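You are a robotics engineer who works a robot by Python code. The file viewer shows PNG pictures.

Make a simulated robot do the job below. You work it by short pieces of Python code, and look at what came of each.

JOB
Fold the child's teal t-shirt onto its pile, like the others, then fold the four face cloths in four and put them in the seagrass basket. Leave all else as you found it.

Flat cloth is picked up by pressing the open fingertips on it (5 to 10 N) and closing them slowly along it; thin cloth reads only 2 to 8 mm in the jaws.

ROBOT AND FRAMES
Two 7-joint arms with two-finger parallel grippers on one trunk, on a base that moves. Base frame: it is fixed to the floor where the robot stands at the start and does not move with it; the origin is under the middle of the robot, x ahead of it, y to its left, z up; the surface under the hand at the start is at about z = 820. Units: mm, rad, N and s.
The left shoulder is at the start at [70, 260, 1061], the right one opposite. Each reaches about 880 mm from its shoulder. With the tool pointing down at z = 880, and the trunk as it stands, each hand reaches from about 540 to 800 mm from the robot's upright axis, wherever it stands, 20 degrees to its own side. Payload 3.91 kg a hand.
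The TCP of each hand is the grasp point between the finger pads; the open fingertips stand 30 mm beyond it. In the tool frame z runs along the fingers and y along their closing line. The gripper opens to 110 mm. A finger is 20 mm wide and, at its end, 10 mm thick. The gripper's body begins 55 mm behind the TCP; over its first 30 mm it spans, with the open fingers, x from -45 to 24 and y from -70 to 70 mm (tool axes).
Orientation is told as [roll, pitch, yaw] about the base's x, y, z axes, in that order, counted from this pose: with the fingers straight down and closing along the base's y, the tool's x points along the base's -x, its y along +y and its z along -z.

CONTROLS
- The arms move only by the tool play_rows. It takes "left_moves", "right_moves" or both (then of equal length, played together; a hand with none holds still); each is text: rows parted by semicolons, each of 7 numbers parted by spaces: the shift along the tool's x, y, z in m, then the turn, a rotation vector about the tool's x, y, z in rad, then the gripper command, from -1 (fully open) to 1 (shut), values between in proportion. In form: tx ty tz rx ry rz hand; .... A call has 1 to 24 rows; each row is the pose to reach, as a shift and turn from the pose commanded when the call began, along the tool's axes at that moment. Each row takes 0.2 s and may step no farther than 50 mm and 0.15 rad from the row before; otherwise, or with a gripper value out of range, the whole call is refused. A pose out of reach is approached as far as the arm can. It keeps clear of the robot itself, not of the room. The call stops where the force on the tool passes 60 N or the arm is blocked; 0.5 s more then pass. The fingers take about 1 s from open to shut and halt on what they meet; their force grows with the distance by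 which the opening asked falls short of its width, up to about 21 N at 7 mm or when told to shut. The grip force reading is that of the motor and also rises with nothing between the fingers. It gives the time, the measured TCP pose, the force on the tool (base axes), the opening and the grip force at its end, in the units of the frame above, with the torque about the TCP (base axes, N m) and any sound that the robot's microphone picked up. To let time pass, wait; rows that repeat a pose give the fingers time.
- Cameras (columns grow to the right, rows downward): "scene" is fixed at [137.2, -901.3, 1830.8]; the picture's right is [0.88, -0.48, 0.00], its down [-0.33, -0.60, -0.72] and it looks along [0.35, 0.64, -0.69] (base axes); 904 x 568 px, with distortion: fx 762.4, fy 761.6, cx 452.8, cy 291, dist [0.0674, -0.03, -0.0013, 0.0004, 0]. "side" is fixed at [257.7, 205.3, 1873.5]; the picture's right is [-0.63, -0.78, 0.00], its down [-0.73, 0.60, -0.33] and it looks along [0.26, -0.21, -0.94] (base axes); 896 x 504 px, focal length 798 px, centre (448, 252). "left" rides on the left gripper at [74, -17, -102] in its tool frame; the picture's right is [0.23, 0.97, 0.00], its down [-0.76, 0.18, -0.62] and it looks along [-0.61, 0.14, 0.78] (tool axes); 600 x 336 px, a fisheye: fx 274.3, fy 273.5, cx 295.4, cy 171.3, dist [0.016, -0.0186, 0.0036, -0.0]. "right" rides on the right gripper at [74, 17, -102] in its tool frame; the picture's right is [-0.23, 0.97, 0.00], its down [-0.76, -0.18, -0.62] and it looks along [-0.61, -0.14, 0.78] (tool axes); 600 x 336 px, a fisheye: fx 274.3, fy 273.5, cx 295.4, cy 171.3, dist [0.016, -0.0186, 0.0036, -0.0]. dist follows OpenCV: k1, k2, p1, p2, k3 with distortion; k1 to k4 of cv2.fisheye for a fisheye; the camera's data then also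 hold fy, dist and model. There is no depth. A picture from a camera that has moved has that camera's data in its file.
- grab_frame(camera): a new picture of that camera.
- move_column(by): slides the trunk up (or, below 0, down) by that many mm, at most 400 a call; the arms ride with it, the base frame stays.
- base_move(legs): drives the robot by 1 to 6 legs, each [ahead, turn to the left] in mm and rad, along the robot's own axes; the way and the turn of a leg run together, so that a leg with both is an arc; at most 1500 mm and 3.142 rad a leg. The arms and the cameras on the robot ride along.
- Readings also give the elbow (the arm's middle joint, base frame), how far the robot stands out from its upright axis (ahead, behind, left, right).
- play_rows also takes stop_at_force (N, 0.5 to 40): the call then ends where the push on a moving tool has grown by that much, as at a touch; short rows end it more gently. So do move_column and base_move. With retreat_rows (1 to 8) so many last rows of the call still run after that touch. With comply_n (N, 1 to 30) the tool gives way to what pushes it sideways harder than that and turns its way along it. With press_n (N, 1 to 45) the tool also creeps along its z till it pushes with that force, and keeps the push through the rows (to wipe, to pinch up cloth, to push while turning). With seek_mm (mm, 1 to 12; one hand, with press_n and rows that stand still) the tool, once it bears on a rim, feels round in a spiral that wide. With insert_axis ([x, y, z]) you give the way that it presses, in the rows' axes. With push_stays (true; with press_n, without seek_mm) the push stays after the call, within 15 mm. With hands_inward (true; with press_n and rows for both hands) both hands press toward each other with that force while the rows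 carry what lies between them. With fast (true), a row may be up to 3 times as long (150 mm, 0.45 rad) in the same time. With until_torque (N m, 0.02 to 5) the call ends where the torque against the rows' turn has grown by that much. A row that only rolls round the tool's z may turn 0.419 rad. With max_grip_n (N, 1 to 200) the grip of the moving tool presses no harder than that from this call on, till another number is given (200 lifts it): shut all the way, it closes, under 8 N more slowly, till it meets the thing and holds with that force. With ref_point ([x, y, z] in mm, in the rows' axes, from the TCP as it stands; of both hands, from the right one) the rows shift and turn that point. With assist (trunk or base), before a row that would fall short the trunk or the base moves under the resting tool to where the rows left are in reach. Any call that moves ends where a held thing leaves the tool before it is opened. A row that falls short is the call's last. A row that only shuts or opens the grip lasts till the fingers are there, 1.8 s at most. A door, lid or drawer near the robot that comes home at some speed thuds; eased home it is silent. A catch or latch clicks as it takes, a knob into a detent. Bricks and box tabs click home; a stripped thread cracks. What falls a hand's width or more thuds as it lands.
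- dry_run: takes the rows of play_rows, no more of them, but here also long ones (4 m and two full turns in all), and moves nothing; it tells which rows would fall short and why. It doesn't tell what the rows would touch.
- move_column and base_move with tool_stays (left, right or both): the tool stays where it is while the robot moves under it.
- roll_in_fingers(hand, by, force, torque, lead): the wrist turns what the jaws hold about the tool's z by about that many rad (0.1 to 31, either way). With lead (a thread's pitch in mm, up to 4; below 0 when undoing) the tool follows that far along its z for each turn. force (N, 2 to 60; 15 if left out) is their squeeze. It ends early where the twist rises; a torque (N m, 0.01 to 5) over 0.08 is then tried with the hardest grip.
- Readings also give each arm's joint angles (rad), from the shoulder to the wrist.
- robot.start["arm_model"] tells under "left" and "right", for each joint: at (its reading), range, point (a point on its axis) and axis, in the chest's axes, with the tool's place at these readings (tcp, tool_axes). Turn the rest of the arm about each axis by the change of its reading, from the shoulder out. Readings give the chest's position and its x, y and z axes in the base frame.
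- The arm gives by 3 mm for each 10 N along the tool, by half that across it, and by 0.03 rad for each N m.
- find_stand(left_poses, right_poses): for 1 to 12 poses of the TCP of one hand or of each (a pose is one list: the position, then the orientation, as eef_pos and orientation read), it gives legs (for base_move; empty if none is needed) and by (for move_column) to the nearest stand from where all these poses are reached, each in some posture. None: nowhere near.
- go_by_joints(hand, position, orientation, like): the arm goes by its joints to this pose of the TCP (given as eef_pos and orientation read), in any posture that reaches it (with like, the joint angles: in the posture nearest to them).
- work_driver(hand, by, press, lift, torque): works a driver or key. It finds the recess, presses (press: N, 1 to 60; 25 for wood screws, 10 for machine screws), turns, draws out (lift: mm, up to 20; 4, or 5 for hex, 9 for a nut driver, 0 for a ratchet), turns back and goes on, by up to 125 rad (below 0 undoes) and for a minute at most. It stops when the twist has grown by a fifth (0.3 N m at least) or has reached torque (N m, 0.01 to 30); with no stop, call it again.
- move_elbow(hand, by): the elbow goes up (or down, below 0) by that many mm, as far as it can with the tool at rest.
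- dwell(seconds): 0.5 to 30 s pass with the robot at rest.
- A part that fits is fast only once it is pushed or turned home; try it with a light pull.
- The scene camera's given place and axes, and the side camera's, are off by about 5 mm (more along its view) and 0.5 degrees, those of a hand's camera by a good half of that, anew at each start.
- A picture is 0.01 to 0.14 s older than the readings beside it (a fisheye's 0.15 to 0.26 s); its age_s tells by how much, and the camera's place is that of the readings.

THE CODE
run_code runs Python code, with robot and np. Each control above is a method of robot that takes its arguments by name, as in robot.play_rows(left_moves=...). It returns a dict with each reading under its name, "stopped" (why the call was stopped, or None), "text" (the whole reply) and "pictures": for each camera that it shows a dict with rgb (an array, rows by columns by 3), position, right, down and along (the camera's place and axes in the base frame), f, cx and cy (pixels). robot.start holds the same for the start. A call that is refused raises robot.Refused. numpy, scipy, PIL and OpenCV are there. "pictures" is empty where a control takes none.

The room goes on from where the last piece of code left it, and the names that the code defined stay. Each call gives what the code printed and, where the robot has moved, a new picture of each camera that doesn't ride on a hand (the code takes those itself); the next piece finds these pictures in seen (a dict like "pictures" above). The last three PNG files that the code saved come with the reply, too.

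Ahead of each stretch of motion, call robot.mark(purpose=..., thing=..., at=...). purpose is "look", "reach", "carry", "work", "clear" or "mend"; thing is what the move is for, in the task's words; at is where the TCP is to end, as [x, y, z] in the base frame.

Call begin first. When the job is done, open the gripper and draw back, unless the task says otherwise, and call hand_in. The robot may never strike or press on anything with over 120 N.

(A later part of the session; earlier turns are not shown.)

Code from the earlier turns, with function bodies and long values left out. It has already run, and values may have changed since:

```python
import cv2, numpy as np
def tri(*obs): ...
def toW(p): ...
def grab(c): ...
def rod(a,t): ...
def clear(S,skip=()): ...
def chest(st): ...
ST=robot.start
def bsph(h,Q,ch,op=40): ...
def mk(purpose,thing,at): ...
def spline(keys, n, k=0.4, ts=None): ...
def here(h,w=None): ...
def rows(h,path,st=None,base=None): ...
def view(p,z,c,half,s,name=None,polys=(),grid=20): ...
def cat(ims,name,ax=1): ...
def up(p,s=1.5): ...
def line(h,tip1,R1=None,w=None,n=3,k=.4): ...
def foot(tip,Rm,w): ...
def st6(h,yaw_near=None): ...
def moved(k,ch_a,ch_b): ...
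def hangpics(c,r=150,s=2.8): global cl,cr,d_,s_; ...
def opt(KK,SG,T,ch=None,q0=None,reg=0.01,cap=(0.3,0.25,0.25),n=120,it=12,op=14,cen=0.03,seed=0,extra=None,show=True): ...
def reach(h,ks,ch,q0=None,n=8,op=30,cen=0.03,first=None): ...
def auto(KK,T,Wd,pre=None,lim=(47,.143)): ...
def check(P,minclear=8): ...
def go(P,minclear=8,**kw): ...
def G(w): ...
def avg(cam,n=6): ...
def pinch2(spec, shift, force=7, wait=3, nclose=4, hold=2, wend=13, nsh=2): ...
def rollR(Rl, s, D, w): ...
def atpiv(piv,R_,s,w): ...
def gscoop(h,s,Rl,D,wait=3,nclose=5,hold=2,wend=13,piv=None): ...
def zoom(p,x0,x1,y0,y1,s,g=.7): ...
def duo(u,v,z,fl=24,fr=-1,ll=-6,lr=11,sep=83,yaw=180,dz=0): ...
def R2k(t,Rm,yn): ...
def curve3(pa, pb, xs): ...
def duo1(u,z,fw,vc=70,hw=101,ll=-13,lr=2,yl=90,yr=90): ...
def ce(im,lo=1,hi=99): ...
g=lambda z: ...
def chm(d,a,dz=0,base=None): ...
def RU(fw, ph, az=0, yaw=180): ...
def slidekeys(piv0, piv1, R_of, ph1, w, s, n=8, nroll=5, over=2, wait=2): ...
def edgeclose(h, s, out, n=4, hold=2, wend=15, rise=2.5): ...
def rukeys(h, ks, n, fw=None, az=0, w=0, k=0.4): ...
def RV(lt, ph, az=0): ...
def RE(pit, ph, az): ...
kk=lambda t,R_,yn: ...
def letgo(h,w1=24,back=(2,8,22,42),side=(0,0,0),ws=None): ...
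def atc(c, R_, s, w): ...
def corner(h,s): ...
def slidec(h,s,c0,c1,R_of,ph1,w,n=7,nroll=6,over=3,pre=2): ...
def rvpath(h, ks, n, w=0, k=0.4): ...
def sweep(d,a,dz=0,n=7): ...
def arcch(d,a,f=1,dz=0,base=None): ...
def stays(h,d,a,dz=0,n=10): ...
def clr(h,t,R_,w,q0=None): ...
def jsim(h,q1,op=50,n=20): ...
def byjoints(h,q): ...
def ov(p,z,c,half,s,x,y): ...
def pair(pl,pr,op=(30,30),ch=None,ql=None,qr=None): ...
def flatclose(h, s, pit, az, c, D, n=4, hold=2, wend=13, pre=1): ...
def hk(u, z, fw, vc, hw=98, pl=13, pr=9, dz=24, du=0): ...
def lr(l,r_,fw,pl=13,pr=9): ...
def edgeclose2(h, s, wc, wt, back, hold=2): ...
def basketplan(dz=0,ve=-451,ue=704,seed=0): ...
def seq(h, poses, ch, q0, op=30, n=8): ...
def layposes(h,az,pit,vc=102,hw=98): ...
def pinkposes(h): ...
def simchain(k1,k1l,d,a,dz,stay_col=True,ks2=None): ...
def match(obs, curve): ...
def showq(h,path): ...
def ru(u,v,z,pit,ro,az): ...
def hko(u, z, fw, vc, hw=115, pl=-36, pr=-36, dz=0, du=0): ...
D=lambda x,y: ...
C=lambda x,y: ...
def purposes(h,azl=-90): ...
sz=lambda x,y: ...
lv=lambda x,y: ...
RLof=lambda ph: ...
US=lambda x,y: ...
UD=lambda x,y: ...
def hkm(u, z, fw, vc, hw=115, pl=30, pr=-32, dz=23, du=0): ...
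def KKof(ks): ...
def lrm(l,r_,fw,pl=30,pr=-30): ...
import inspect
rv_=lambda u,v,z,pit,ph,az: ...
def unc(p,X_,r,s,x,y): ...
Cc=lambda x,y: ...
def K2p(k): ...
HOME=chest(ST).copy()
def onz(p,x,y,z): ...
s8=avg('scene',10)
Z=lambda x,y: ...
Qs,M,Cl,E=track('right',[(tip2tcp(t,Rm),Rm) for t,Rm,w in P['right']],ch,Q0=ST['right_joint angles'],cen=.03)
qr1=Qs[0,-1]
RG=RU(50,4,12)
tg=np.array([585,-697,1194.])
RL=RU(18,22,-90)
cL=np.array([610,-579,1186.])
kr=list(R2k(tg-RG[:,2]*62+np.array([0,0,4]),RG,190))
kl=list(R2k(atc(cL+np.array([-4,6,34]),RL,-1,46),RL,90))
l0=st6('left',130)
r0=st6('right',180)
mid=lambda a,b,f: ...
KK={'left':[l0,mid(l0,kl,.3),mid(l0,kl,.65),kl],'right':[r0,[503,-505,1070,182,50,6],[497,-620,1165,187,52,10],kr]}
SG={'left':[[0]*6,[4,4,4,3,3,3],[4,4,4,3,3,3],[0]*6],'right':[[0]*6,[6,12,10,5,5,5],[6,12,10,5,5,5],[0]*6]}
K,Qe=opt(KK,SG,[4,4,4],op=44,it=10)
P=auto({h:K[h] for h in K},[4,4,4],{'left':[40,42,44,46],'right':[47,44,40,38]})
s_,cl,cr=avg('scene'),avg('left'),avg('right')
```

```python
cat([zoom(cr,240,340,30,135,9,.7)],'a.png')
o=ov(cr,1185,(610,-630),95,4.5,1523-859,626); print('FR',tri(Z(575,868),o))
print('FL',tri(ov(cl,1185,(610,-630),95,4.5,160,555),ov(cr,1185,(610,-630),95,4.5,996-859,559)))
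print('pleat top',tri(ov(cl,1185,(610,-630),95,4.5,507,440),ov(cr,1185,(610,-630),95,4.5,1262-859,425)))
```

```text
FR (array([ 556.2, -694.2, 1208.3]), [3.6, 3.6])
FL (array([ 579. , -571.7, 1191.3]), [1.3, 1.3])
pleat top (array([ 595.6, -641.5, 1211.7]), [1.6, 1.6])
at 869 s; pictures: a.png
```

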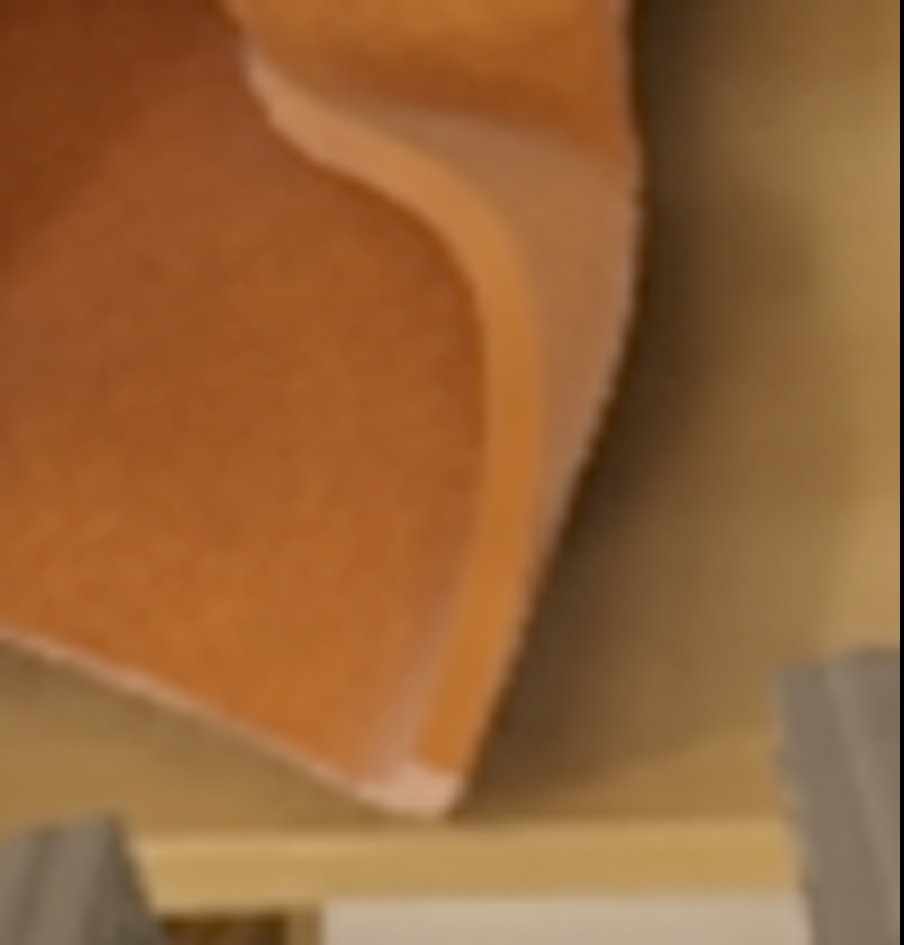

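```python
tg=np.array([582,-695,1196.]); cL=np.array([608,-576,1190.]); RL0=RU(18,0,-90)
pr=line('right',tg,RG,38,n=4)+[(tg,RG,24),(tg,RG,12),(tg,RG,0),(tg,RG,0)]
a=here('left'); pl=spline([a,(atc(cL+np.array([0,2,14]),RU(18,6,-90),-1,56),RU(18,6,-90),56),(atc(cL,RL0,-1,56),RL0,56)],8)
for t,Rm,w in pl: print((t+Rm[:,1]*w/2).round(0),(t-Rm[:,1]*w/2).round(0))
P={'left':pl,'right':pr}
r=go(P)
s_,cl,cr=avg('scene'),avg('left'),avg('right')
cat([up(cl),up(cr)],'b.png'); print(corner('left',-1))
```

```text
[ 560. -582. 1206.] [ 605. -582. 1222.]
[ 558. -583. 1206.] [ 605. -582. 1221.]
[ 556. -583. 1205.] [ 606. -583. 1218.]
[ 554. -583. 1204.] [ 606. -583. 1214.]
[ 553. -583. 1202.] [ 607. -583. 1210.]
[ 552. -584. 1200.] [ 608. -584. 1205.]
[ 552. -585. 1196.] [ 608. -585. 1198.]
[ 552. -586. 1193.] [ 608. -586. 1193.]
  left 8 rows (np.float64(5.1), np.float64(0.057)) margin 0.37 clear 7 (69, 'shelf/finger') err 0.0 jump 0.06 endq [ 1.92 -0.03 -2.13  0.86 -0.99  0.61 -1.39]
  right 8 rows (np.float64(17.7), np.float64(0.001)) margin 0.23 clear 0 (37, 'rshelf/elbow') err 0.0 jump 0.06 endq [ 1.4   0.2  -0.88  0.82 -1.12 -0.16 -2.08]
  mutual (75, 'finger/body')
t 870.7 stopped None chest [  -0.  -168.9 1363.5] -39.0
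  left tip [ 580.5 -585.2 1193.3] z [-0.   -0.31 -0.95] y [-1.  0.  0.] op 55.0 gf 0.1 F [ 0.4 -0.3  0.5] q [ 1.92 -0.02 -2.14  0.86 -0.98  0.62 -1.38] (68, 'shelf/finger')
  right tip [ 582.  -696.2 1195.7] z [ 0.74  0.2  -0.64] y [ 0.2  -0.98 -0.07] op 4.2 gf 2.9 F [ 0.7 -0.8 -0.2] q [ 1.4   0.2  -0.85  0.81 -1.13 -0.18 -2.09] (57, 'shelf/finger')
[ 608.03 -575.68 1190.13]
at 871 s; pictures: scene, side, b.png
```

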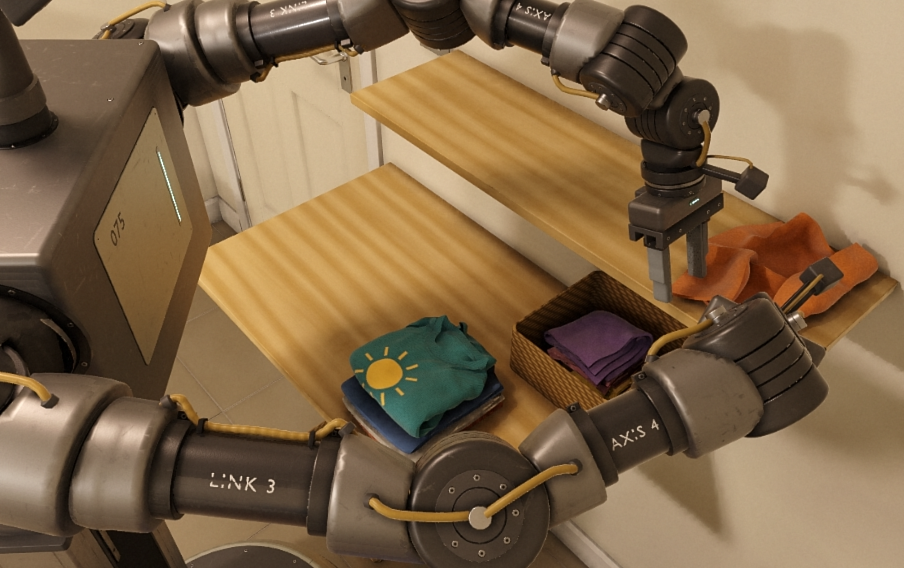

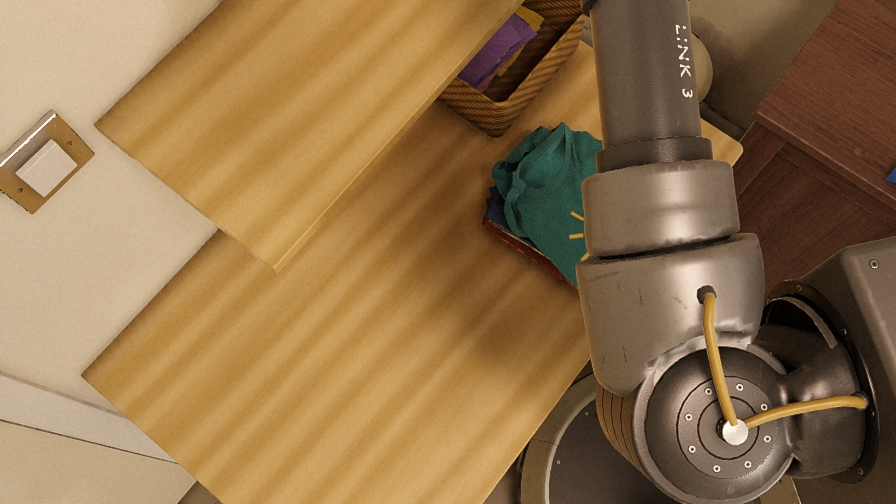

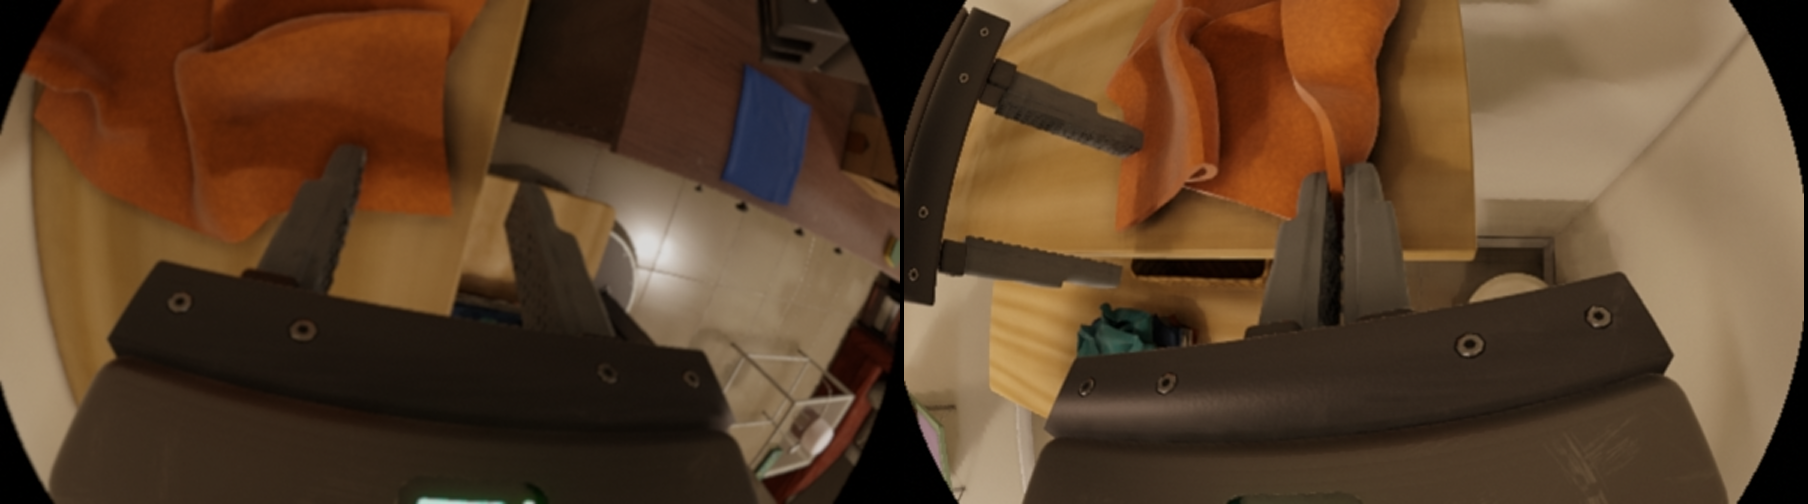

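```python
p=slidec('left',-1,[608,-576,1186.5],[563,-572,1185.5],lambda ph:RU(18,ph,-90),42,54,n=5,nroll=6,over=3,pre=1)
for t,Rm,w in p: print((t+Rm[:,1]*w/2).round(0),(t-Rm[:,1]*w/2).round(0))
r=go({'left':p},press_n=3)
s_,cl,cr=avg('scene'),avg('left'),avg('right')
cat([up(cl),up(cr)],'b.png'); print(corner('left',-1))
```

```text
[ 554. -586. 1190.] [ 608. -586. 1190.]
[ 554. -586. 1190.] [ 608. -586. 1190.]
[ 547. -585. 1189.] [ 601. -585. 1189.]
[ 537. -584. 1189.] [ 591. -584. 1189.]
[ 526. -583. 1182.] [ 580. -583. 1189.]
[ 517. -582. 1176.] [ 569. -582. 1189.]
[ 511. -582. 1169.] [ 562. -582. 1188.]
[ 514. -582. 1163.] [ 562. -582. 1188.]
[ 517. -582. 1157.] [ 561. -582. 1188.]
[ 521. -582. 1152.] [ 561. -582. 1188.]
  left 10 rows (np.float64(15.3), np.float64(0.122)) margin 0.21 clear 9 (61, 'shelf/finger') err 0.0 jump 0.19 endq [ 1.99 -0.19 -2.18  1.42 -1.16 -0.25 -0.96]
  mutual (30, 'cam/body')
t 873.2 stopped None chest [  -0.3 -169.3 1363.5] -39.0
  left tip [ 538.6 -582.9 1167. ] z [ 0.64 -0.32 -0.7 ] y [-0.74  0.   -0.67] op 55.2 gf 0.6 F [-0.4  0.1  0.4] q [ 1.99 -0.19 -2.19  1.43 -1.15 -0.26 -0.96] (60, 'shelf/finger')
  right tip [ 581.4 -696.4 1195.7] z [ 0.74  0.2  -0.64] y [ 0.2  -0.98 -0.07] op 4.2 gf 2.7 F [ 0.7 -0.8 -0.3] q [ 1.4   0.2  -0.85  0.82 -1.13 -0.19 -2.09] (58, 'shelf/finger')
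[ 561.15 -573.46 1183.23]
at 873 s; pictures: scene, side, b.png
```

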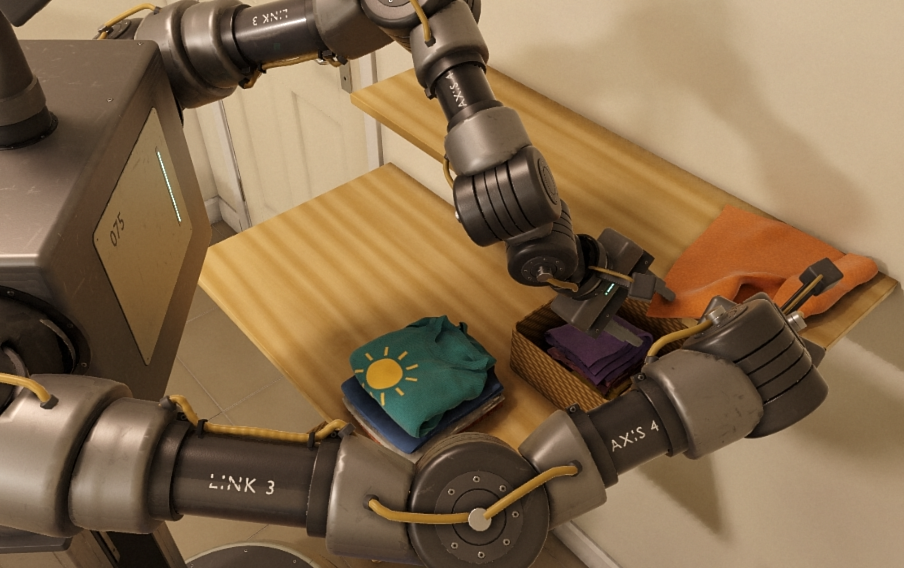

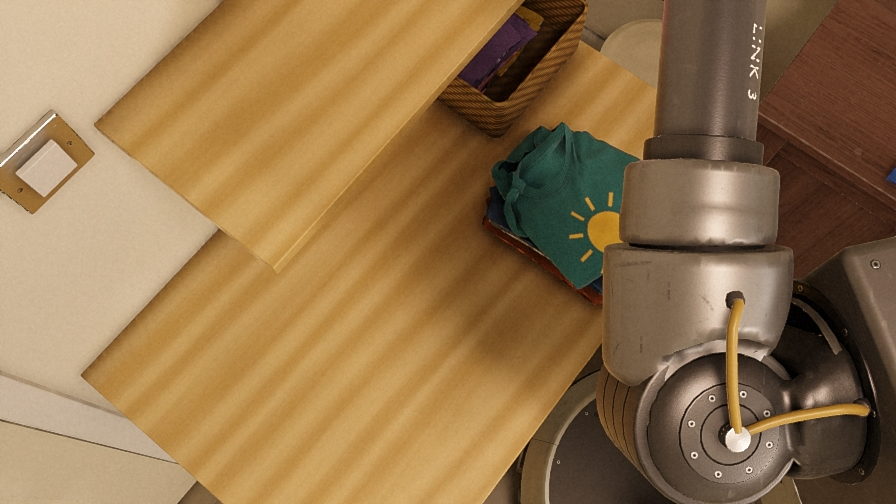

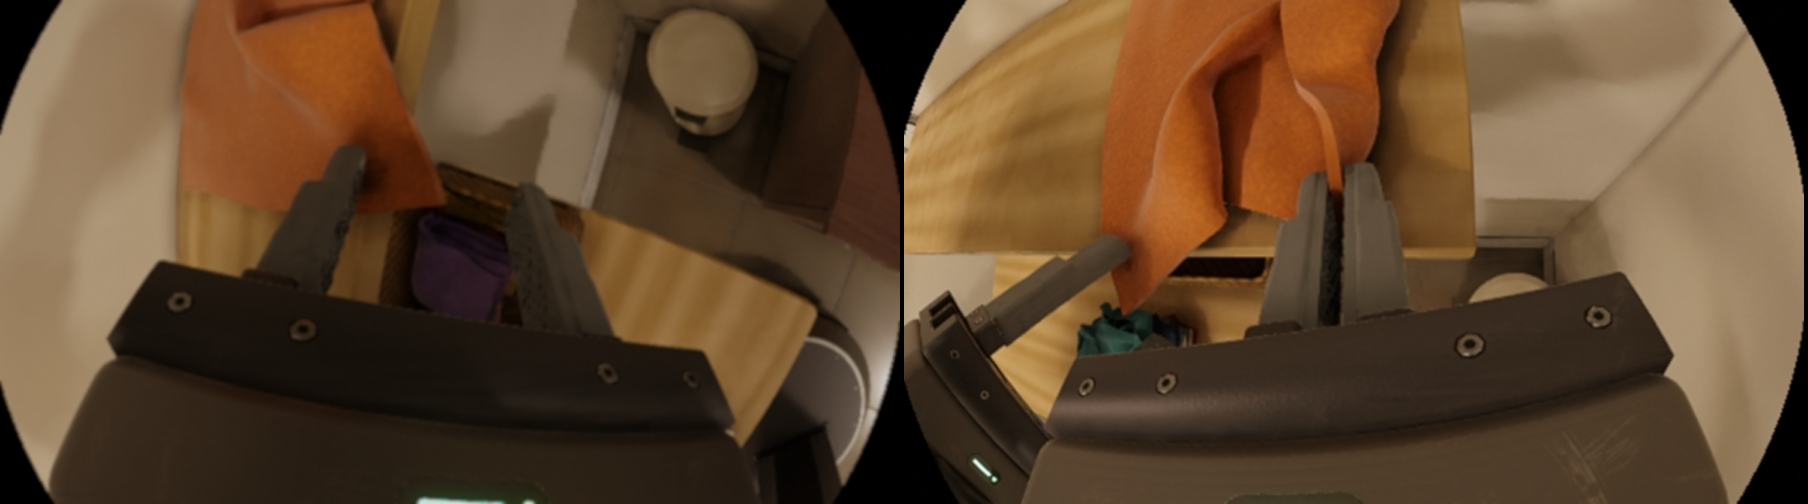

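```python
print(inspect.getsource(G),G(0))
pl=edgeclose2('left',-1,24,4,8,hold=3); t,Rm,w=here('right'); pr=[(t,Rm,0)]*len(pl)
r=go({'left':pl,'right':pr})
s_,cl,cr=avg('scene'),avg('left'),avg('right')
cat([up(cl),up(cr)],'b.png')
```

```text
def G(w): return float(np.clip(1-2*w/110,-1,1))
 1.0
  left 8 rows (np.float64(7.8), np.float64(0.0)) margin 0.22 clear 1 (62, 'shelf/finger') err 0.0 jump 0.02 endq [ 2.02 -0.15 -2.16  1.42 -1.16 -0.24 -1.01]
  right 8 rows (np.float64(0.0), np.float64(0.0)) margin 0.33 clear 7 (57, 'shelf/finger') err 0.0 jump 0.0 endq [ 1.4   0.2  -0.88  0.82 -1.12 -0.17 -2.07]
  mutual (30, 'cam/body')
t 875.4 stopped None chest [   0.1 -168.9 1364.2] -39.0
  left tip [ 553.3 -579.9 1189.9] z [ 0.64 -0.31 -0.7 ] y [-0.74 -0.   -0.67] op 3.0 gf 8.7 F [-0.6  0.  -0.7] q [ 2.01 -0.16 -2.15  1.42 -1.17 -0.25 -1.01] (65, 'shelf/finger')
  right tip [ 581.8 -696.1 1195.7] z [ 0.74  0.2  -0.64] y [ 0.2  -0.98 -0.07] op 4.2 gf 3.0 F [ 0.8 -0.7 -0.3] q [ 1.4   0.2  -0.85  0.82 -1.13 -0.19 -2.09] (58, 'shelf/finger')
at 875 s; pictures: scene, side, b.png
```

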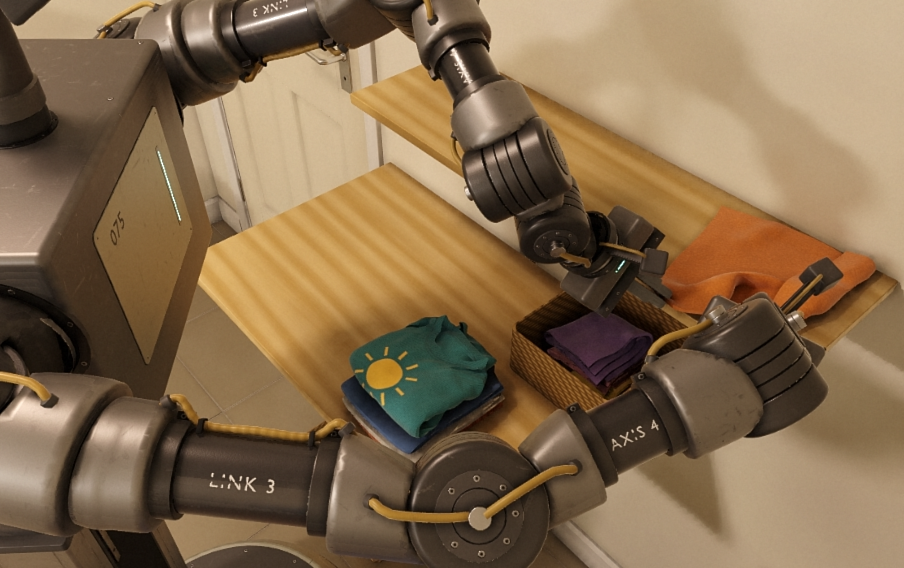

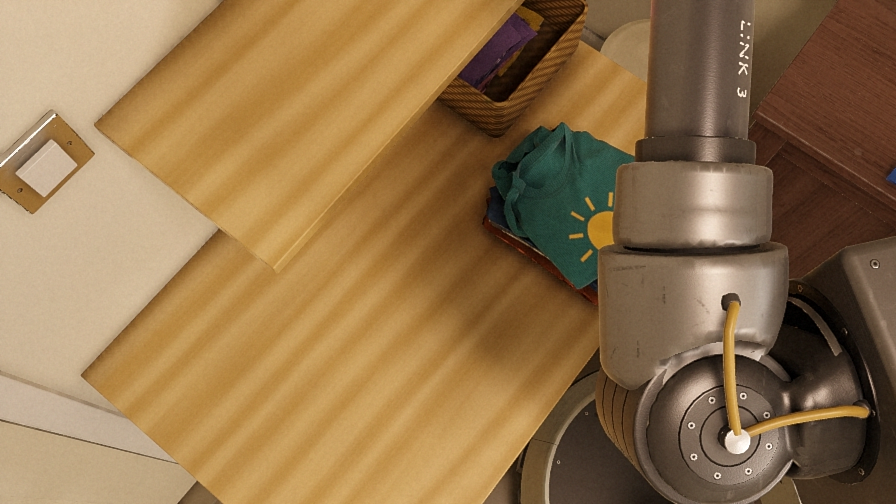

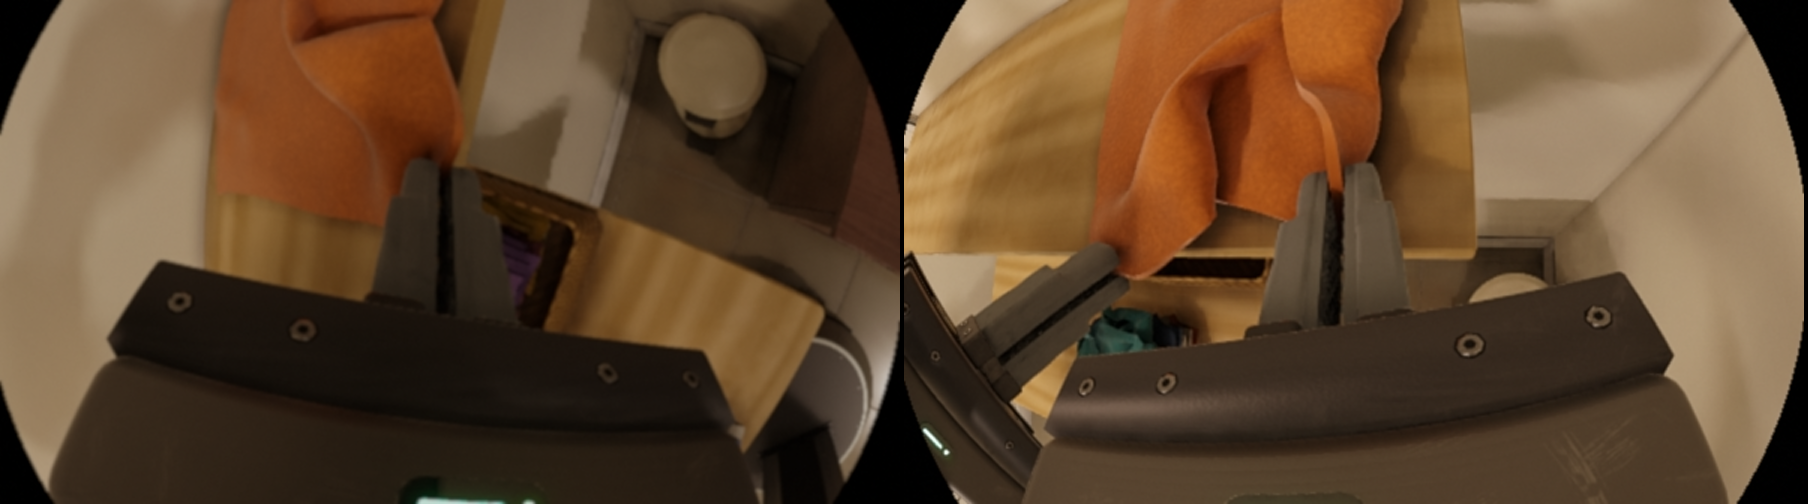

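```python
def hkr(u,vc,z,fw,rot,hw=104,pl=22,pr=-38,dz=2):
    Rz=rod((0,0,1),np.radians(rot)); c=np.array([u,vc,z],float); e=Rz@np.array([0,hw,0.])
    return list(R2k(c+e,Rz@RU(pl,fw,-90),90+rot)),list(R2k(c-e-[0,0,dz],Rz@RU(pr,fw,-90),90+rot))
l0=st6('left',90); r0=st6('right',180); print(l0.round(0),r0.round(0))
for fw in (35,50,60):
  for rot in (-10,-30):
    kl,kr=hkr(420,-570,1365,fw,rot); print(fw,rot,np.round(kl),np.round(kr))
    m=lambda a,b,f:list(np.array(a)+(np.array(b)-np.array(a))*f)
    print('   ',reach('left',[m(l0,kl,.5),kl],chest(ST))); print('   ',reach('right',[m(r0,kr,.5),kr],chest(ST)))
```

```text
[ 553. -580. 1190.   83.   42.  -24.] [ 582. -696. 1196.  190.   49.   17.]
35 -10 [ 438. -468. 1365.   73.   31.  -31.] [ 402. -672. 1363.   92.   41.   39.]
    ([(0.27, 0, (169, 'shelf/finger')), (0.27, 0, (272, 'shelf/finger'))], array([ 2.51,  0.14, -1.89,  2.03, -1.15,  0.06, -0.87]))
    ([(0.02, 0, (10, 'rshelf/elbow')), (0.03, 0, (-21, 'rshelf/elbow'))], array([ 1.76,  0.56, -1.13,  1.2 , -1.43,  0.52,  0.15]))
35 -30 [ 472. -480. 1365.   53.   20.  -38.] [ 368. -660. 1363.   72.   47.   25.]
    ([(0.28, 0, (157, 'shelf/finger')), (0.41, 0, (239, 'wall/elbow'))], array([ 2.4 ,  0.35, -1.89,  1.98, -0.98,  0.03, -1.39]))
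    ([(0.03, 0, (-12, 'rshelf/elbow')), (0.03, 0, (-46, 'rshelf/elbow'))], array([ 1.62,  0.7 , -0.87,  1.72, -1.41,  0.17,  0.75]))
50 -10 [ 438. -468. 1365.   70.   47.  -40.] [ 402. -672. 1363.   98.   54.   45.]
    ([(0.23, 0, (166, 'shelf/finger')), (0.23, 0, (266, 'shelf/finger'))], array([ 2.58, -0.01, -1.96,  2.15, -1.21, -0.13, -0.71]))
    ([(0.04, 0, (0, 'rshelf/elbow')), (0.03, 0, (-41, 'rshelf/elbow'))], array([ 1.49,  0.61, -0.72,  1.43, -1.42,  0.28,  0.1 ]))
50 -30 [ 472. -480. 1365.   50.   36.  -49.] [ 368. -660. 1363.   78.   59.   25.]
    ([(0.28, 0, (153, 'shelf/finger')), (0.36, 0, (225, 'shelf/body'))], array([ 2.43,  0.3 , -1.94,  2.15, -1.  , -0.3 , -1.29]))
    ([(0.06, 0, (-13, 'rshelf/elbow')), (0.05, 0, (-52, 'rshelf/elbow'))], array([ 1.41,  0.72, -0.64,  1.91, -1.37, -0.04,  0.65]))
60 -10 [ 438. -468. 1365.   67.   57.  -48.] [ 402. -672. 1363.  102.   63.   51.]
    ([(0.2, 0, (163, 'shelf/finger')), (0.19, 0, (256, 'shelf/body'))], array([ 2.62, -0.14, -2.03,  2.21, -1.27, -0.25, -0.57]))
    ([(0.08, 0, (-5, 'rshelf/elbow')), (0.07, 0, (-42, 'rshelf/elbow'))], array([ 1.33,  0.61, -0.52,  1.54, -1.37,  0.19,  0.01]))
60 -30 [ 472. -480. 1365.   47.   48.  -57.] [ 368. -660. 1363.   82.   66.   26.]
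    ([(0.27, 0, (149, 'shelf/body')), (0.26, 0, (212, 'shelf/body'))], array([ 2.45,  0.23, -2.  ,  2.25, -1.05, -0.53, -1.18]))
    ([(0.1, 0, (-13, 'rshelf/elbow')), (0.1, 0, (-49, 'rshelf/elbow'))], array([ 1.26,  0.71, -0.5 ,  2.02, -1.32, -0.16,  0.54]))
at 875 s; pictures: none, as the robot has not moved
```

```python
for (u,vc,rot) in [(440,-500,-15),(430,-460,-20),(420,-430,-15),(450,-480,0)]:
  for fw in (50,62):
    kl,kr=hkr(u,vc,1355,fw,rot); print(u,vc,rot,fw,np.round(kl),np.round(kr))
    print('   ',reach('left',[m(l0,kl,.5),kl],chest(ST))); print('   ',reach('right',[m(r0,kr,.5),kr],chest(ST)))
    print('    after turn',moved(np.array(kl),chest(ST),HOME).round(0),moved(np.array(kr),chest(ST),HOME).round(0))
```

```text
440 -500 -15 50 [ 467. -400. 1355.   65.   45.  -42.] [ 413. -600. 1353.   93.   56.   41.]
    ([(0.26, 0, (152, 'shelf/finger')), (0.12, 0, (235, 'shelf/body'))], array([ 2.6 ,  0.21, -2.  ,  2.4 , -1.17, -0.26, -0.76]))
    ([(0.06, 0, (9, 'rshelf/elbow')), (0.04, 0, (-34, 'rshelf/elbow'))], array([ 1.4 ,  0.55, -0.65,  1.74, -1.37,  0.06,  0.42]))
    after turn [ 303.  147. 1257.  126.   52.   23.] [ 453.    2. 1255.  154.   -3.   60.]
440 -500 -15 62 [ 467. -400. 1355.   62.   58.  -53.] [ 413. -600. 1353.   98.   66.   48.]
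    ([(0.21, 0, (148, 'shelf/finger')), (0.01, 0, (221, 'shelf/body'))], array([ 2.65, -0.02, -2.12,  2.5 , -1.25, -0.46, -0.5 ]))
    ([(0.11, 0, (3, 'rshelf/elbow')), (0.1, 0, (-30, 'rshelf/elbow'))], array([ 1.23,  0.53, -0.48,  1.87, -1.32, -0.07,  0.28]))
    after turn [ 303.  147. 1257.  123.   63.   37.] [ 453.    2. 1255.  159.    6.   68.]
430 -460 -20 50 [ 466. -362. 1355.   60.   42.  -45.] [ 394. -558. 1353.   88.   57.   36.]
    ([(0.27, 0, (152, 'shelf/finger')), (0.01, 1, (231, 'shelf/body'))], array([ 2.96,  0.09, -2.53,  2.5 , -0.49, -0.36, -0.96]))
    ([(0.06, 0, (5, 'rshelf/elbow')), (0.05, 0, (-35, 'rshelf/elbow'))], array([ 1.41,  0.56, -0.69,  2.  , -1.35, -0.06,  0.72]))
    after turn [ 270.  163. 1257.  121.   53.   17.] [ 407.    7. 1255.  149.    6.   60.]
430 -460 -20 62 [ 466. -362. 1355.   57.   56.  -55.] [ 394. -558. 1353.   93.   67.   43.]
    ([(0.23, 0, (148, 'shelf/finger')), (0.01, 28, (222, 'shelf/body'))], array([ 2.96, -0.11, -2.56,  2.5 , -0.54, -0.53, -0.84]))
    ([(0.11, 0, (2, 'rshelf/elbow')), (0.11, 0, (-32, 'rshelf/elbow'))], array([ 1.25,  0.55, -0.55,  2.11, -1.3 , -0.21,  0.56]))
    after turn [ 270.  163. 1257.  118.   63.   30.] [ 407.    7. 1255.  154.   18.   68.]
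420 -430 -15 50 [ 447. -330. 1355.   65.   45.  -42.] [ 393. -530. 1353.   93.   56.   41.]
    ([(0.23, 0, (158, 'shelf/finger')), (0.01, 28, (253, 'shelf/body'))], array([ 2.96,  0.13, -2.36,  2.5 , -0.71, -0.2 , -0.8 ]))
    ([(0.05, 0, (8, 'rshelf/elbow')), (0.05, 0, (-31, 'rshelf/elbow'))], array([ 1.42,  0.53, -0.69,  2.  , -1.34, -0.02,  0.7 ]))
    after turn [ 232.  163. 1257.  126.   52.   23.] [ 382.   19. 1255.  154.   -3.   60.]
420 -430 -15 62 [ 447. -330. 1355.   62.   58.  -53.] [ 393. -530. 1353.   98.   66.   48.]
    ([(0.19, 0, (155, 'shelf/finger')), (0.01, 55, (243, 'shelf/body'))], array([ 2.96, -0.08, -2.38,  2.5 , -0.77, -0.35, -0.67]))
    ([(0.11, 0, (5, 'rshelf/elbow')), (0.11, 0, (-28, 'rshelf/elbow'))], array([ 1.25,  0.52, -0.55,  2.12, -1.3 , -0.17,  0.54]))
    after turn [ 232.  163. 1257.  123.   63.   37.] [ 382.   19. 1255.  159.    6.   68.]
450 -480 0 50 [ 450. -376. 1355.   80.   50.  -32.] [ 450. -584. 1353.  108.   50.   51.]
    ([(0.18, 0, (159, 'shelf/finger')), (0.11, 0, (253, 'shelf/finger'))], array([ 2.7 ,  0.01, -2.01,  2.4 , -1.24, -0.06, -0.4 ]))
    ([(0.04, 0, (32, 'rshelf/elbow')), (0.03, 0, (-9, 'rshelf/elbow'))], array([ 1.49,  0.41, -0.75,  1.37, -1.41,  0.27,  0.04]))
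    after turn [ 275.  143. 1257.  141.   48.   36.] [ 457.   43. 1255.  169.  -26.   58.]
450 -480 0 62 [ 450. -376. 1355.   77.   62.  -41.] [ 450. -584. 1353.  113.   62.   59.]
    ([(0.15, 0, (156, 'shelf/finger')), (0.04, 0, (246, 'shelf/finger'))], array([ 2.75, -0.21, -2.08,  2.47, -1.3 , -0.16, -0.21]))
    ([(0.1, 0, (21, 'rshelf/elbow')), (0.08, 0, (-13, 'rshelf/elbow'))], array([ 1.31,  0.41, -0.54,  1.51, -1.37,  0.16, -0.06]))
    after turn [ 275.  143. 1257.  138.   59.   51.] [ 457.   43. 1255.  174.  -29.   68.]
at 875 s; pictures: none, as the robot has not moved
```

```python
ch_=chest(ST)
KK={'left':[l0,[540,-545,1240,80,42,-26],[505,-480,1310,74,43,-33],[470,-410,1358,68,44,-38]],
    'right':[r0,[565,-690,1245,184,52,19],[500,-655,1315,172,54,22],[425,-605,1356,160,56,24]]}
SG={'left':[[0]*6,[3,3,3,4,4,4],[4,4,4,6,6,6],[3,3,3,8,8,8]],'right':[[0]*6,[3,3,3,6,6,6],[4,4,4,10,8,8],[3,3,3,16,10,10]]}
K,Qe=opt(KK,SG,[3,3,4],op=6,it=14,cap=(.3,.35,.25))
P=auto(K,[3,3,4],[0]*4); check(P)
for h in K: print(moved(K[h][-1],ch_,HOME).round(0))
print([round(float(np.linalg.norm(a[0]-b[0]))) for a,b in zip(P['left'],P['right'])])
```

```text
score -0.3 [[0.45 0.72 0.08 0.36 0.47]]
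left [[553, -580, 1190, 83, 42, -24], [544, -545, 1244, 82, 40, -27], [506, -478, 1306, 74, 37, -34], [469, -408, 1358, 65, 40, -31]] endq [ 2.56  0.19 -1.94  2.23 -1.24 -0.04 -0.92]
right [[582, -696, 1196, 190, 49, 17], [568, -689, 1244, 186, 57, 22], [513, -657, 1309, 185, 39, 37], [427, -604, 1357, 133, 6, 39]] endq [ 2.12 -0.05 -2.51  0.65 -1.15  1.75 -0.58]
  left 20 rows (np.float64(23.1), np.float64(0.038)) margin 0.28 clear 19 (248, 'shelf/finger') err 0.0 jump 0.09 endq [ 2.6   0.17 -1.99  2.23 -1.18 -0.03 -0.91]
  right 20 rows (np.float64(19.5), np.float64(0.139)) margin 0.02 clear 3 (35, 'rshelf/elbow') err 0.0 jump 0.28 endq [ 2.12 -0.03 -2.46  0.68 -1.11  1.71 -0.53]
  mutual (49, 'cam/body')
[ 312.  144. 1260.  126.   43.   24.]
[ 463.   13. 1259.  194.  -33.   26.]
[129, 138, 146, 155, 162, 169, 175, 179, 182, 185, 189, 192, 194, 197, 199, 201, 202, 202, 202, 201]
at 875 s; pictures: none, as the robot has not moved
```

```python
for seed,kr in enumerate([[430,-603,1356,160,48,30],[435,-598,1356,135,45,42],[430,-603,1356,180,56,22]]):
    KK={'left':[l0,[540,-545,1240,81,41,-26],[506,-480,1308,74,41,-33],[470,-406,1358,67,41,-35]],
        'right':[r0,[566,-690,1244]+m(r0[3:],kr[3:],.2),[505,-655,1312]+m(r0[3:],kr[3:],.6),kr]}
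    SG={'left':[[0]*6]*4,'right':[[0]*6,[3,3,3,4,4,4],[4,4,4,5,5,5],[3,3,3,6,6,6]]}
    K,Qe=opt(KK,SG,[3,3,4],op=6,it=10,cap=(.12,.3,.25),reg=.02)
    P=auto(K,[3,3,4],[0]*4); check(P); print(moved(K['right'][-1],ch_,HOME).round(0))
    globals()['P%d'%seed]=P
    print(robot.dry_run(left_moves=rows('left',P['left']),right_moves=rows('right',P['right']))['text'])
```

```text
score -0.111 [[0.46 0.69 0.05 0.32 0.45]]
left [[553, -580, 1190, 83, 42, -24], [540, -545, 1240, 81, 41, -26], [506, -480, 1308, 74, 41, -33], [470, -406, 1358, 67, 41, -35]] endq [ 2.56  0.22 -1.94  2.28 -1.22 -0.1  -0.84]
right [[582, -696, 1196, 190, 49, 17], [567, -690, 1245, 185, 54, 21], [508, -655, 1312, 172, 42, 26], [432, -603, 1355, 160, 26, 32]] endq [ 1.91  0.35 -1.38  1.13 -1.44  0.61 -0.91]
  left 11 rows (np.float64(26.3), np.float64(0.038)) margin 0.23 clear 10 (245, 'shelf/body') err 0.0 jump 0.1 endq [ 2.57  0.21 -1.95  2.28 -1.21 -0.1  -0.84]
  right 11 rows (np.float64(25.7), np.float64(0.116)) margin 0.03 clear 8 (32, 'rshelf/elbow') err 0.0 jump 0.17 endq [ 1.92  0.35 -1.39  1.13 -1.43  0.62 -0.9 ]
  mutual (46, 'cam/body')
[ 465.   17. 1257.  221.  -17.   36.]
every row is in reach
score -0.083 [[0.46 0.69 0.08 0.74 0.45]]
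left [[553, -580, 1190, 83, 42, -24], [540, -545, 1240, 81, 41, -26], [506, -480, 1308, 74, 41, -33], [470, -406, 1358, 67, 41, -35]] endq [ 2.56  0.22 -1.94  2.28 -1.22 -0.1  -0.84]
right [[582, -696, 1196, 190, 49, 17], [569, -693, 1242, 181, 45, 22], [510, -657, 1310, 159, 37, 39], [436, -598, 1355, 134, 26, 56]] endq [ 1.96  0.15 -1.92  0.66 -1.43  1.44 -0.77]
  left 15 rows (np.float64(21.5), np.float64(0.031)) margin 0.23 clear 14 (245, 'shelf/body') err 0.0 jump 0.08 endq [ 2.58  0.21 -1.98  2.28 -1.18 -0.1  -0.84]
  right 15 rows (np.float64(20.1), np.float64(0.129)) margin 0.07 clear 0 (73, 'shelf/finger') err 0.0 jump 0.27 endq [ 1.95  0.18 -1.87  0.7  -1.39  1.39 -0.71]
  mutual (48, 'cam/body')
[ 462.   24. 1257.  195.  -46.   49.]
every row is in reach
score -0.127 [[0.46 0.69 0.05 0.3  0.44]]
left [[553, -580, 1190, 83, 42, -24], [540, -545, 1240, 81, 41, -26], [506, -480, 1308, 74, 41, -33], [470, -406, 1358, 67, 41, -35]] endq [ 2.56  0.22 -1.94  2.28 -1.22 -0.1  -0.84]
right [[582, -696, 1196, 190, 49, 17], [567, -693, 1245, 189, 54, 17], [506, -653, 1313, 183, 41, 17], [433, -602, 1358, 180, 29, 21]] endq [ 1.92  0.37 -1.31  1.32 -1.44  0.37 -1.14]
  left 10 rows (np.float64(36.9), np.float64(0.053)) margin 0.23 clear 9 (245, 'shelf/body') err 0.0 jump 0.14 endq [ 2.57  0.22 -1.95  2.28 -1.21 -0.1  -0.84]
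  right 10 rows (np.float64(38.0), np.float64(0.111)) margin 0.03 clear 7 (30, 'rshelf/elbow') err 0.0 jump 0.18 endq [ 1.93  0.38 -1.32  1.32 -1.43  0.38 -1.13]
  mutual (44, 'cam/body')
[ 464.   19. 1260.  241.   -4.   33.]
every row is in reach
at 875 s; pictures: scene, side
```

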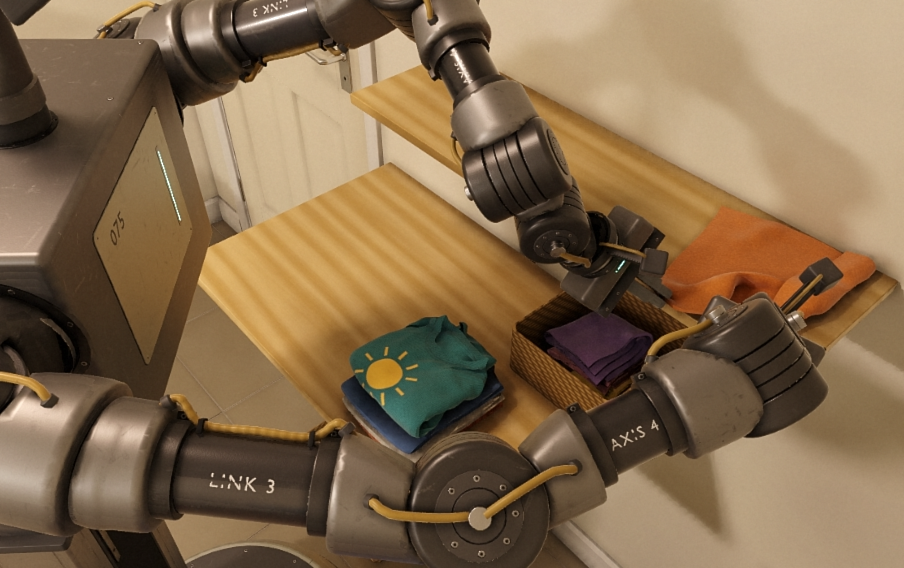

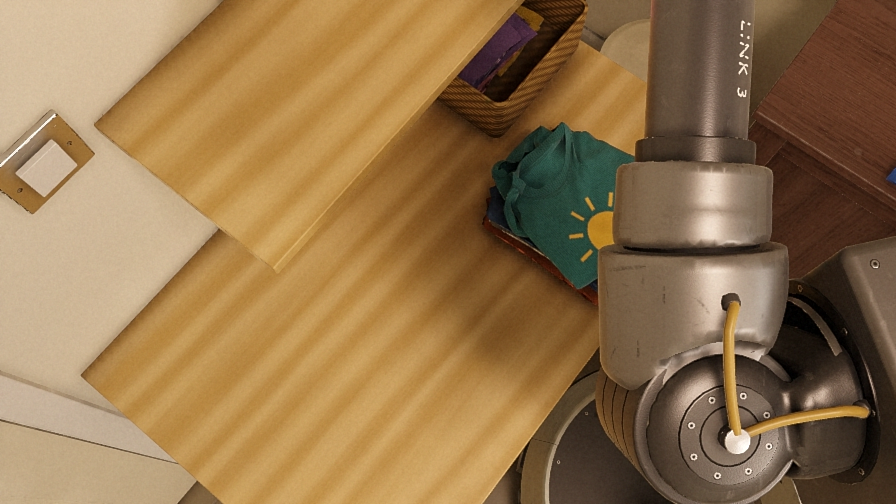

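```python
mk('carry','orange face cloth',[436,-598,1355])
r=go(P1); print(toW(ST['right_elbow']).round(0))
hangpics((455,-505,1260),r=170,s=2.6)
```

```text
left 15 rows (np.float64(21.5), np.float64(0.031)) margin 0.23 clear 14 (245, 'shelf/body') err 0.0 jump 0.08 endq [ 2.58  0.21 -1.98  2.28 -1.18 -0.1  -0.84]
  right 15 rows (np.float64(20.1), np.float64(0.129)) margin 0.07 clear 0 (73, 'shelf/finger') err 0.0 jump 0.27 endq [ 1.95  0.18 -1.87  0.7  -1.39  1.39 -0.71]
  mutual (48, 'cam/body')
t 879.4 stopped None chest [  -0.  -168.9 1364. ] -39.0
  left tip [ 469.8 -405.8 1358.8] z [ 0.58 -0.47 -0.67] y [-0.67  0.19 -0.72] op 2.9 gf 7.9 F [-0.4  0.1 -0.5] q [ 2.57  0.22 -1.94  2.28 -1.22 -0.1  -0.85] (247, 'shelf/body')
  right tip [ 436.3 -597.9 1355.6] z [ 0.26  0.8  -0.54] y [-0.6  -0.31 -0.74] op 4.2 gf 2.5 F [ 1.5 -0.8 -0.8] q [ 1.95  0.24 -1.83  0.82 -1.21  1.34 -0.51] (69, 'rshelf/elbow')
[ 124. -684. 1496.]
Traceback (most recent call last):
  File "code485", line 3, in <module>
    hangpics((455,-505,1260),r=170,s=2.6)
    ~~~~~~~~^^^^^^^^^^^^^^^^^^^^^^^^^^^^^
  File "code68", line 7, in hangpics
    cat([gam(crop(s_,c,r,s)),gam(crop(d_,c,r,s))],'a.png'); cat([up(cl),up(cr)],'b.png')
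                                 ~~~~^^^^^^^^^^
  File "code27", line 4, in crop
    return cv2.resize(im,None,fx=s,fy=s,interpolation=cv2.INTER_CUBIC)
           ~~~~~~~~~~^^^^^^^^^^^^^^^^^^^^^^^^^^^^^^^^^^^^^^^^^^^^^^^^^
cv2.error: OpenCV(4.12.0) /io/opencv/modules/imgproc/src/resize.cpp:4208: error: (-215:Assertion failed) !ssize.empty() in function 'resize'
at 881 s; pictures: scene, side
```

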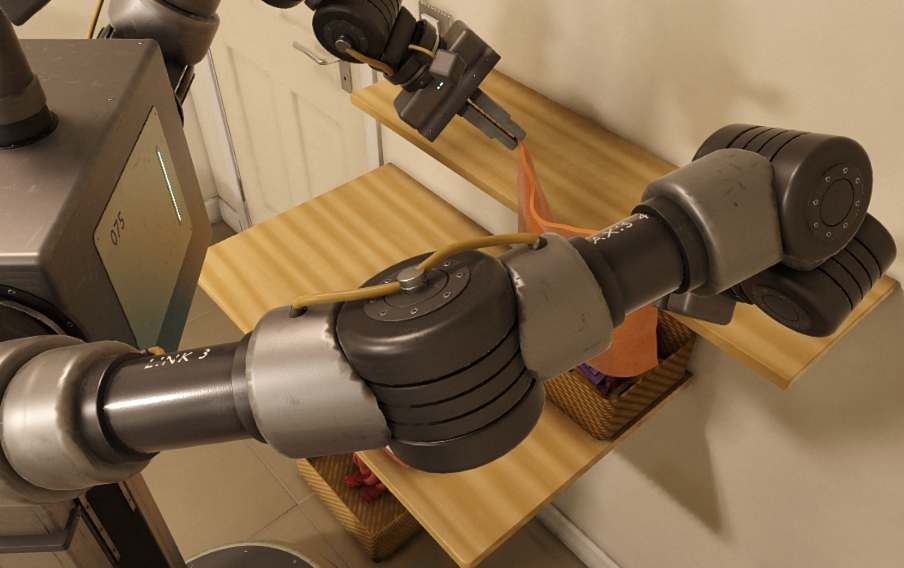

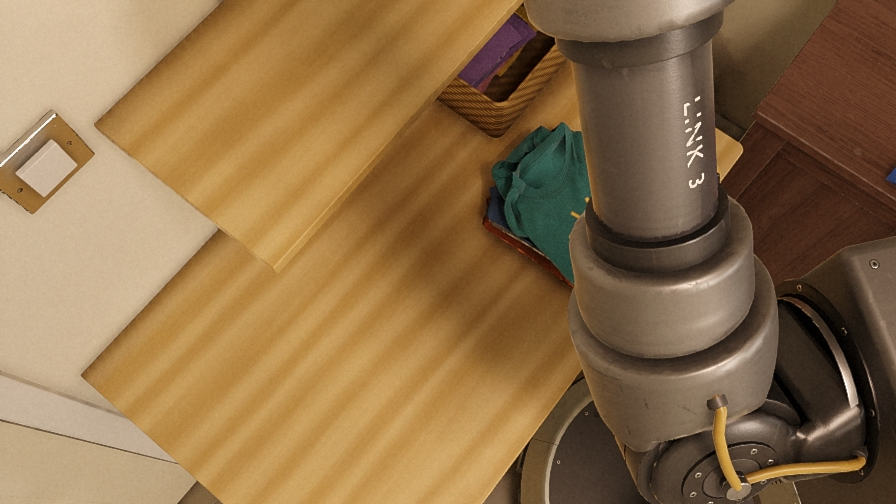

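```python
cl,cr=grab('left'),grab('right'); cat([up(cl),up(cr)],'b.png')
ql=np.array(ST['left_joint angles']); q=np.array(ST['right_joint angles']); c0=chest(ST)
print(HOME)
for f in np.linspace(0,1,7):
    c=arcch(-135,61,f); Sr=bsph('right',q[None],c,8)[0]; Sl=bsph('left',ql[None],c,8)[0]
    print(c.round(1),clear(Sr),clear(Sl),moved(st6('left',90),c0,c)[:3].round(0),moved(st6('right',130),c0,c)[:3].round(0))
c=arcch(-135,61,1,-96); print(clear(bsph('right',q[None],c,8)[0]),clear(bsph('left',ql[None],c,8)[0]))
```

```text
[-124.14 -150.59 1265.9     0.39]
[  -0.  -168.9 1364.    -0.7] (69, 'rshelf/elbow') (247, 'shelf/body') [ 470. -406. 1359.] [ 436. -598. 1356.]
[ -18.7 -156.4 1364.    -0.5] (148, 'rshelf/elbow') (242, 'shelf/finger') [ 486. -307. 1359.] [ 487. -502. 1356.]
[ -39.3 -147.3 1364.    -0.3] (179, 'shelf/body') (244, 'shelf/finger') [ 484. -206. 1359.] [ 519. -398. 1356.]
[ -61.1 -142.1 1364.    -0.1] (144, 'wall/cam') (255, 'shelf/finger') [ 464. -108. 1359.] [ 533. -290. 1356.]
[ -83.5 -140.7 1364.     0. ] (128, 'wall/cam') (277, 'shelf/finger') [ 427.  -14. 1359.] [ 527. -182. 1356.]
[-105.8 -143.4 1364.     0.2] (135, 'wall/cam') (312, 'shelf/finger') [ 375.   71. 1359.] [ 502.  -76. 1356.]
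[-127.3 -149.9 1364.     0.4] (156, 'wall/w6') (368, 'shelf/finger') [ 308.  146. 1359.] [ 459.   24. 1356.]
(82, 'shelf/body') (322, 'shelf/finger')
at 882 s; pictures: b.png
```

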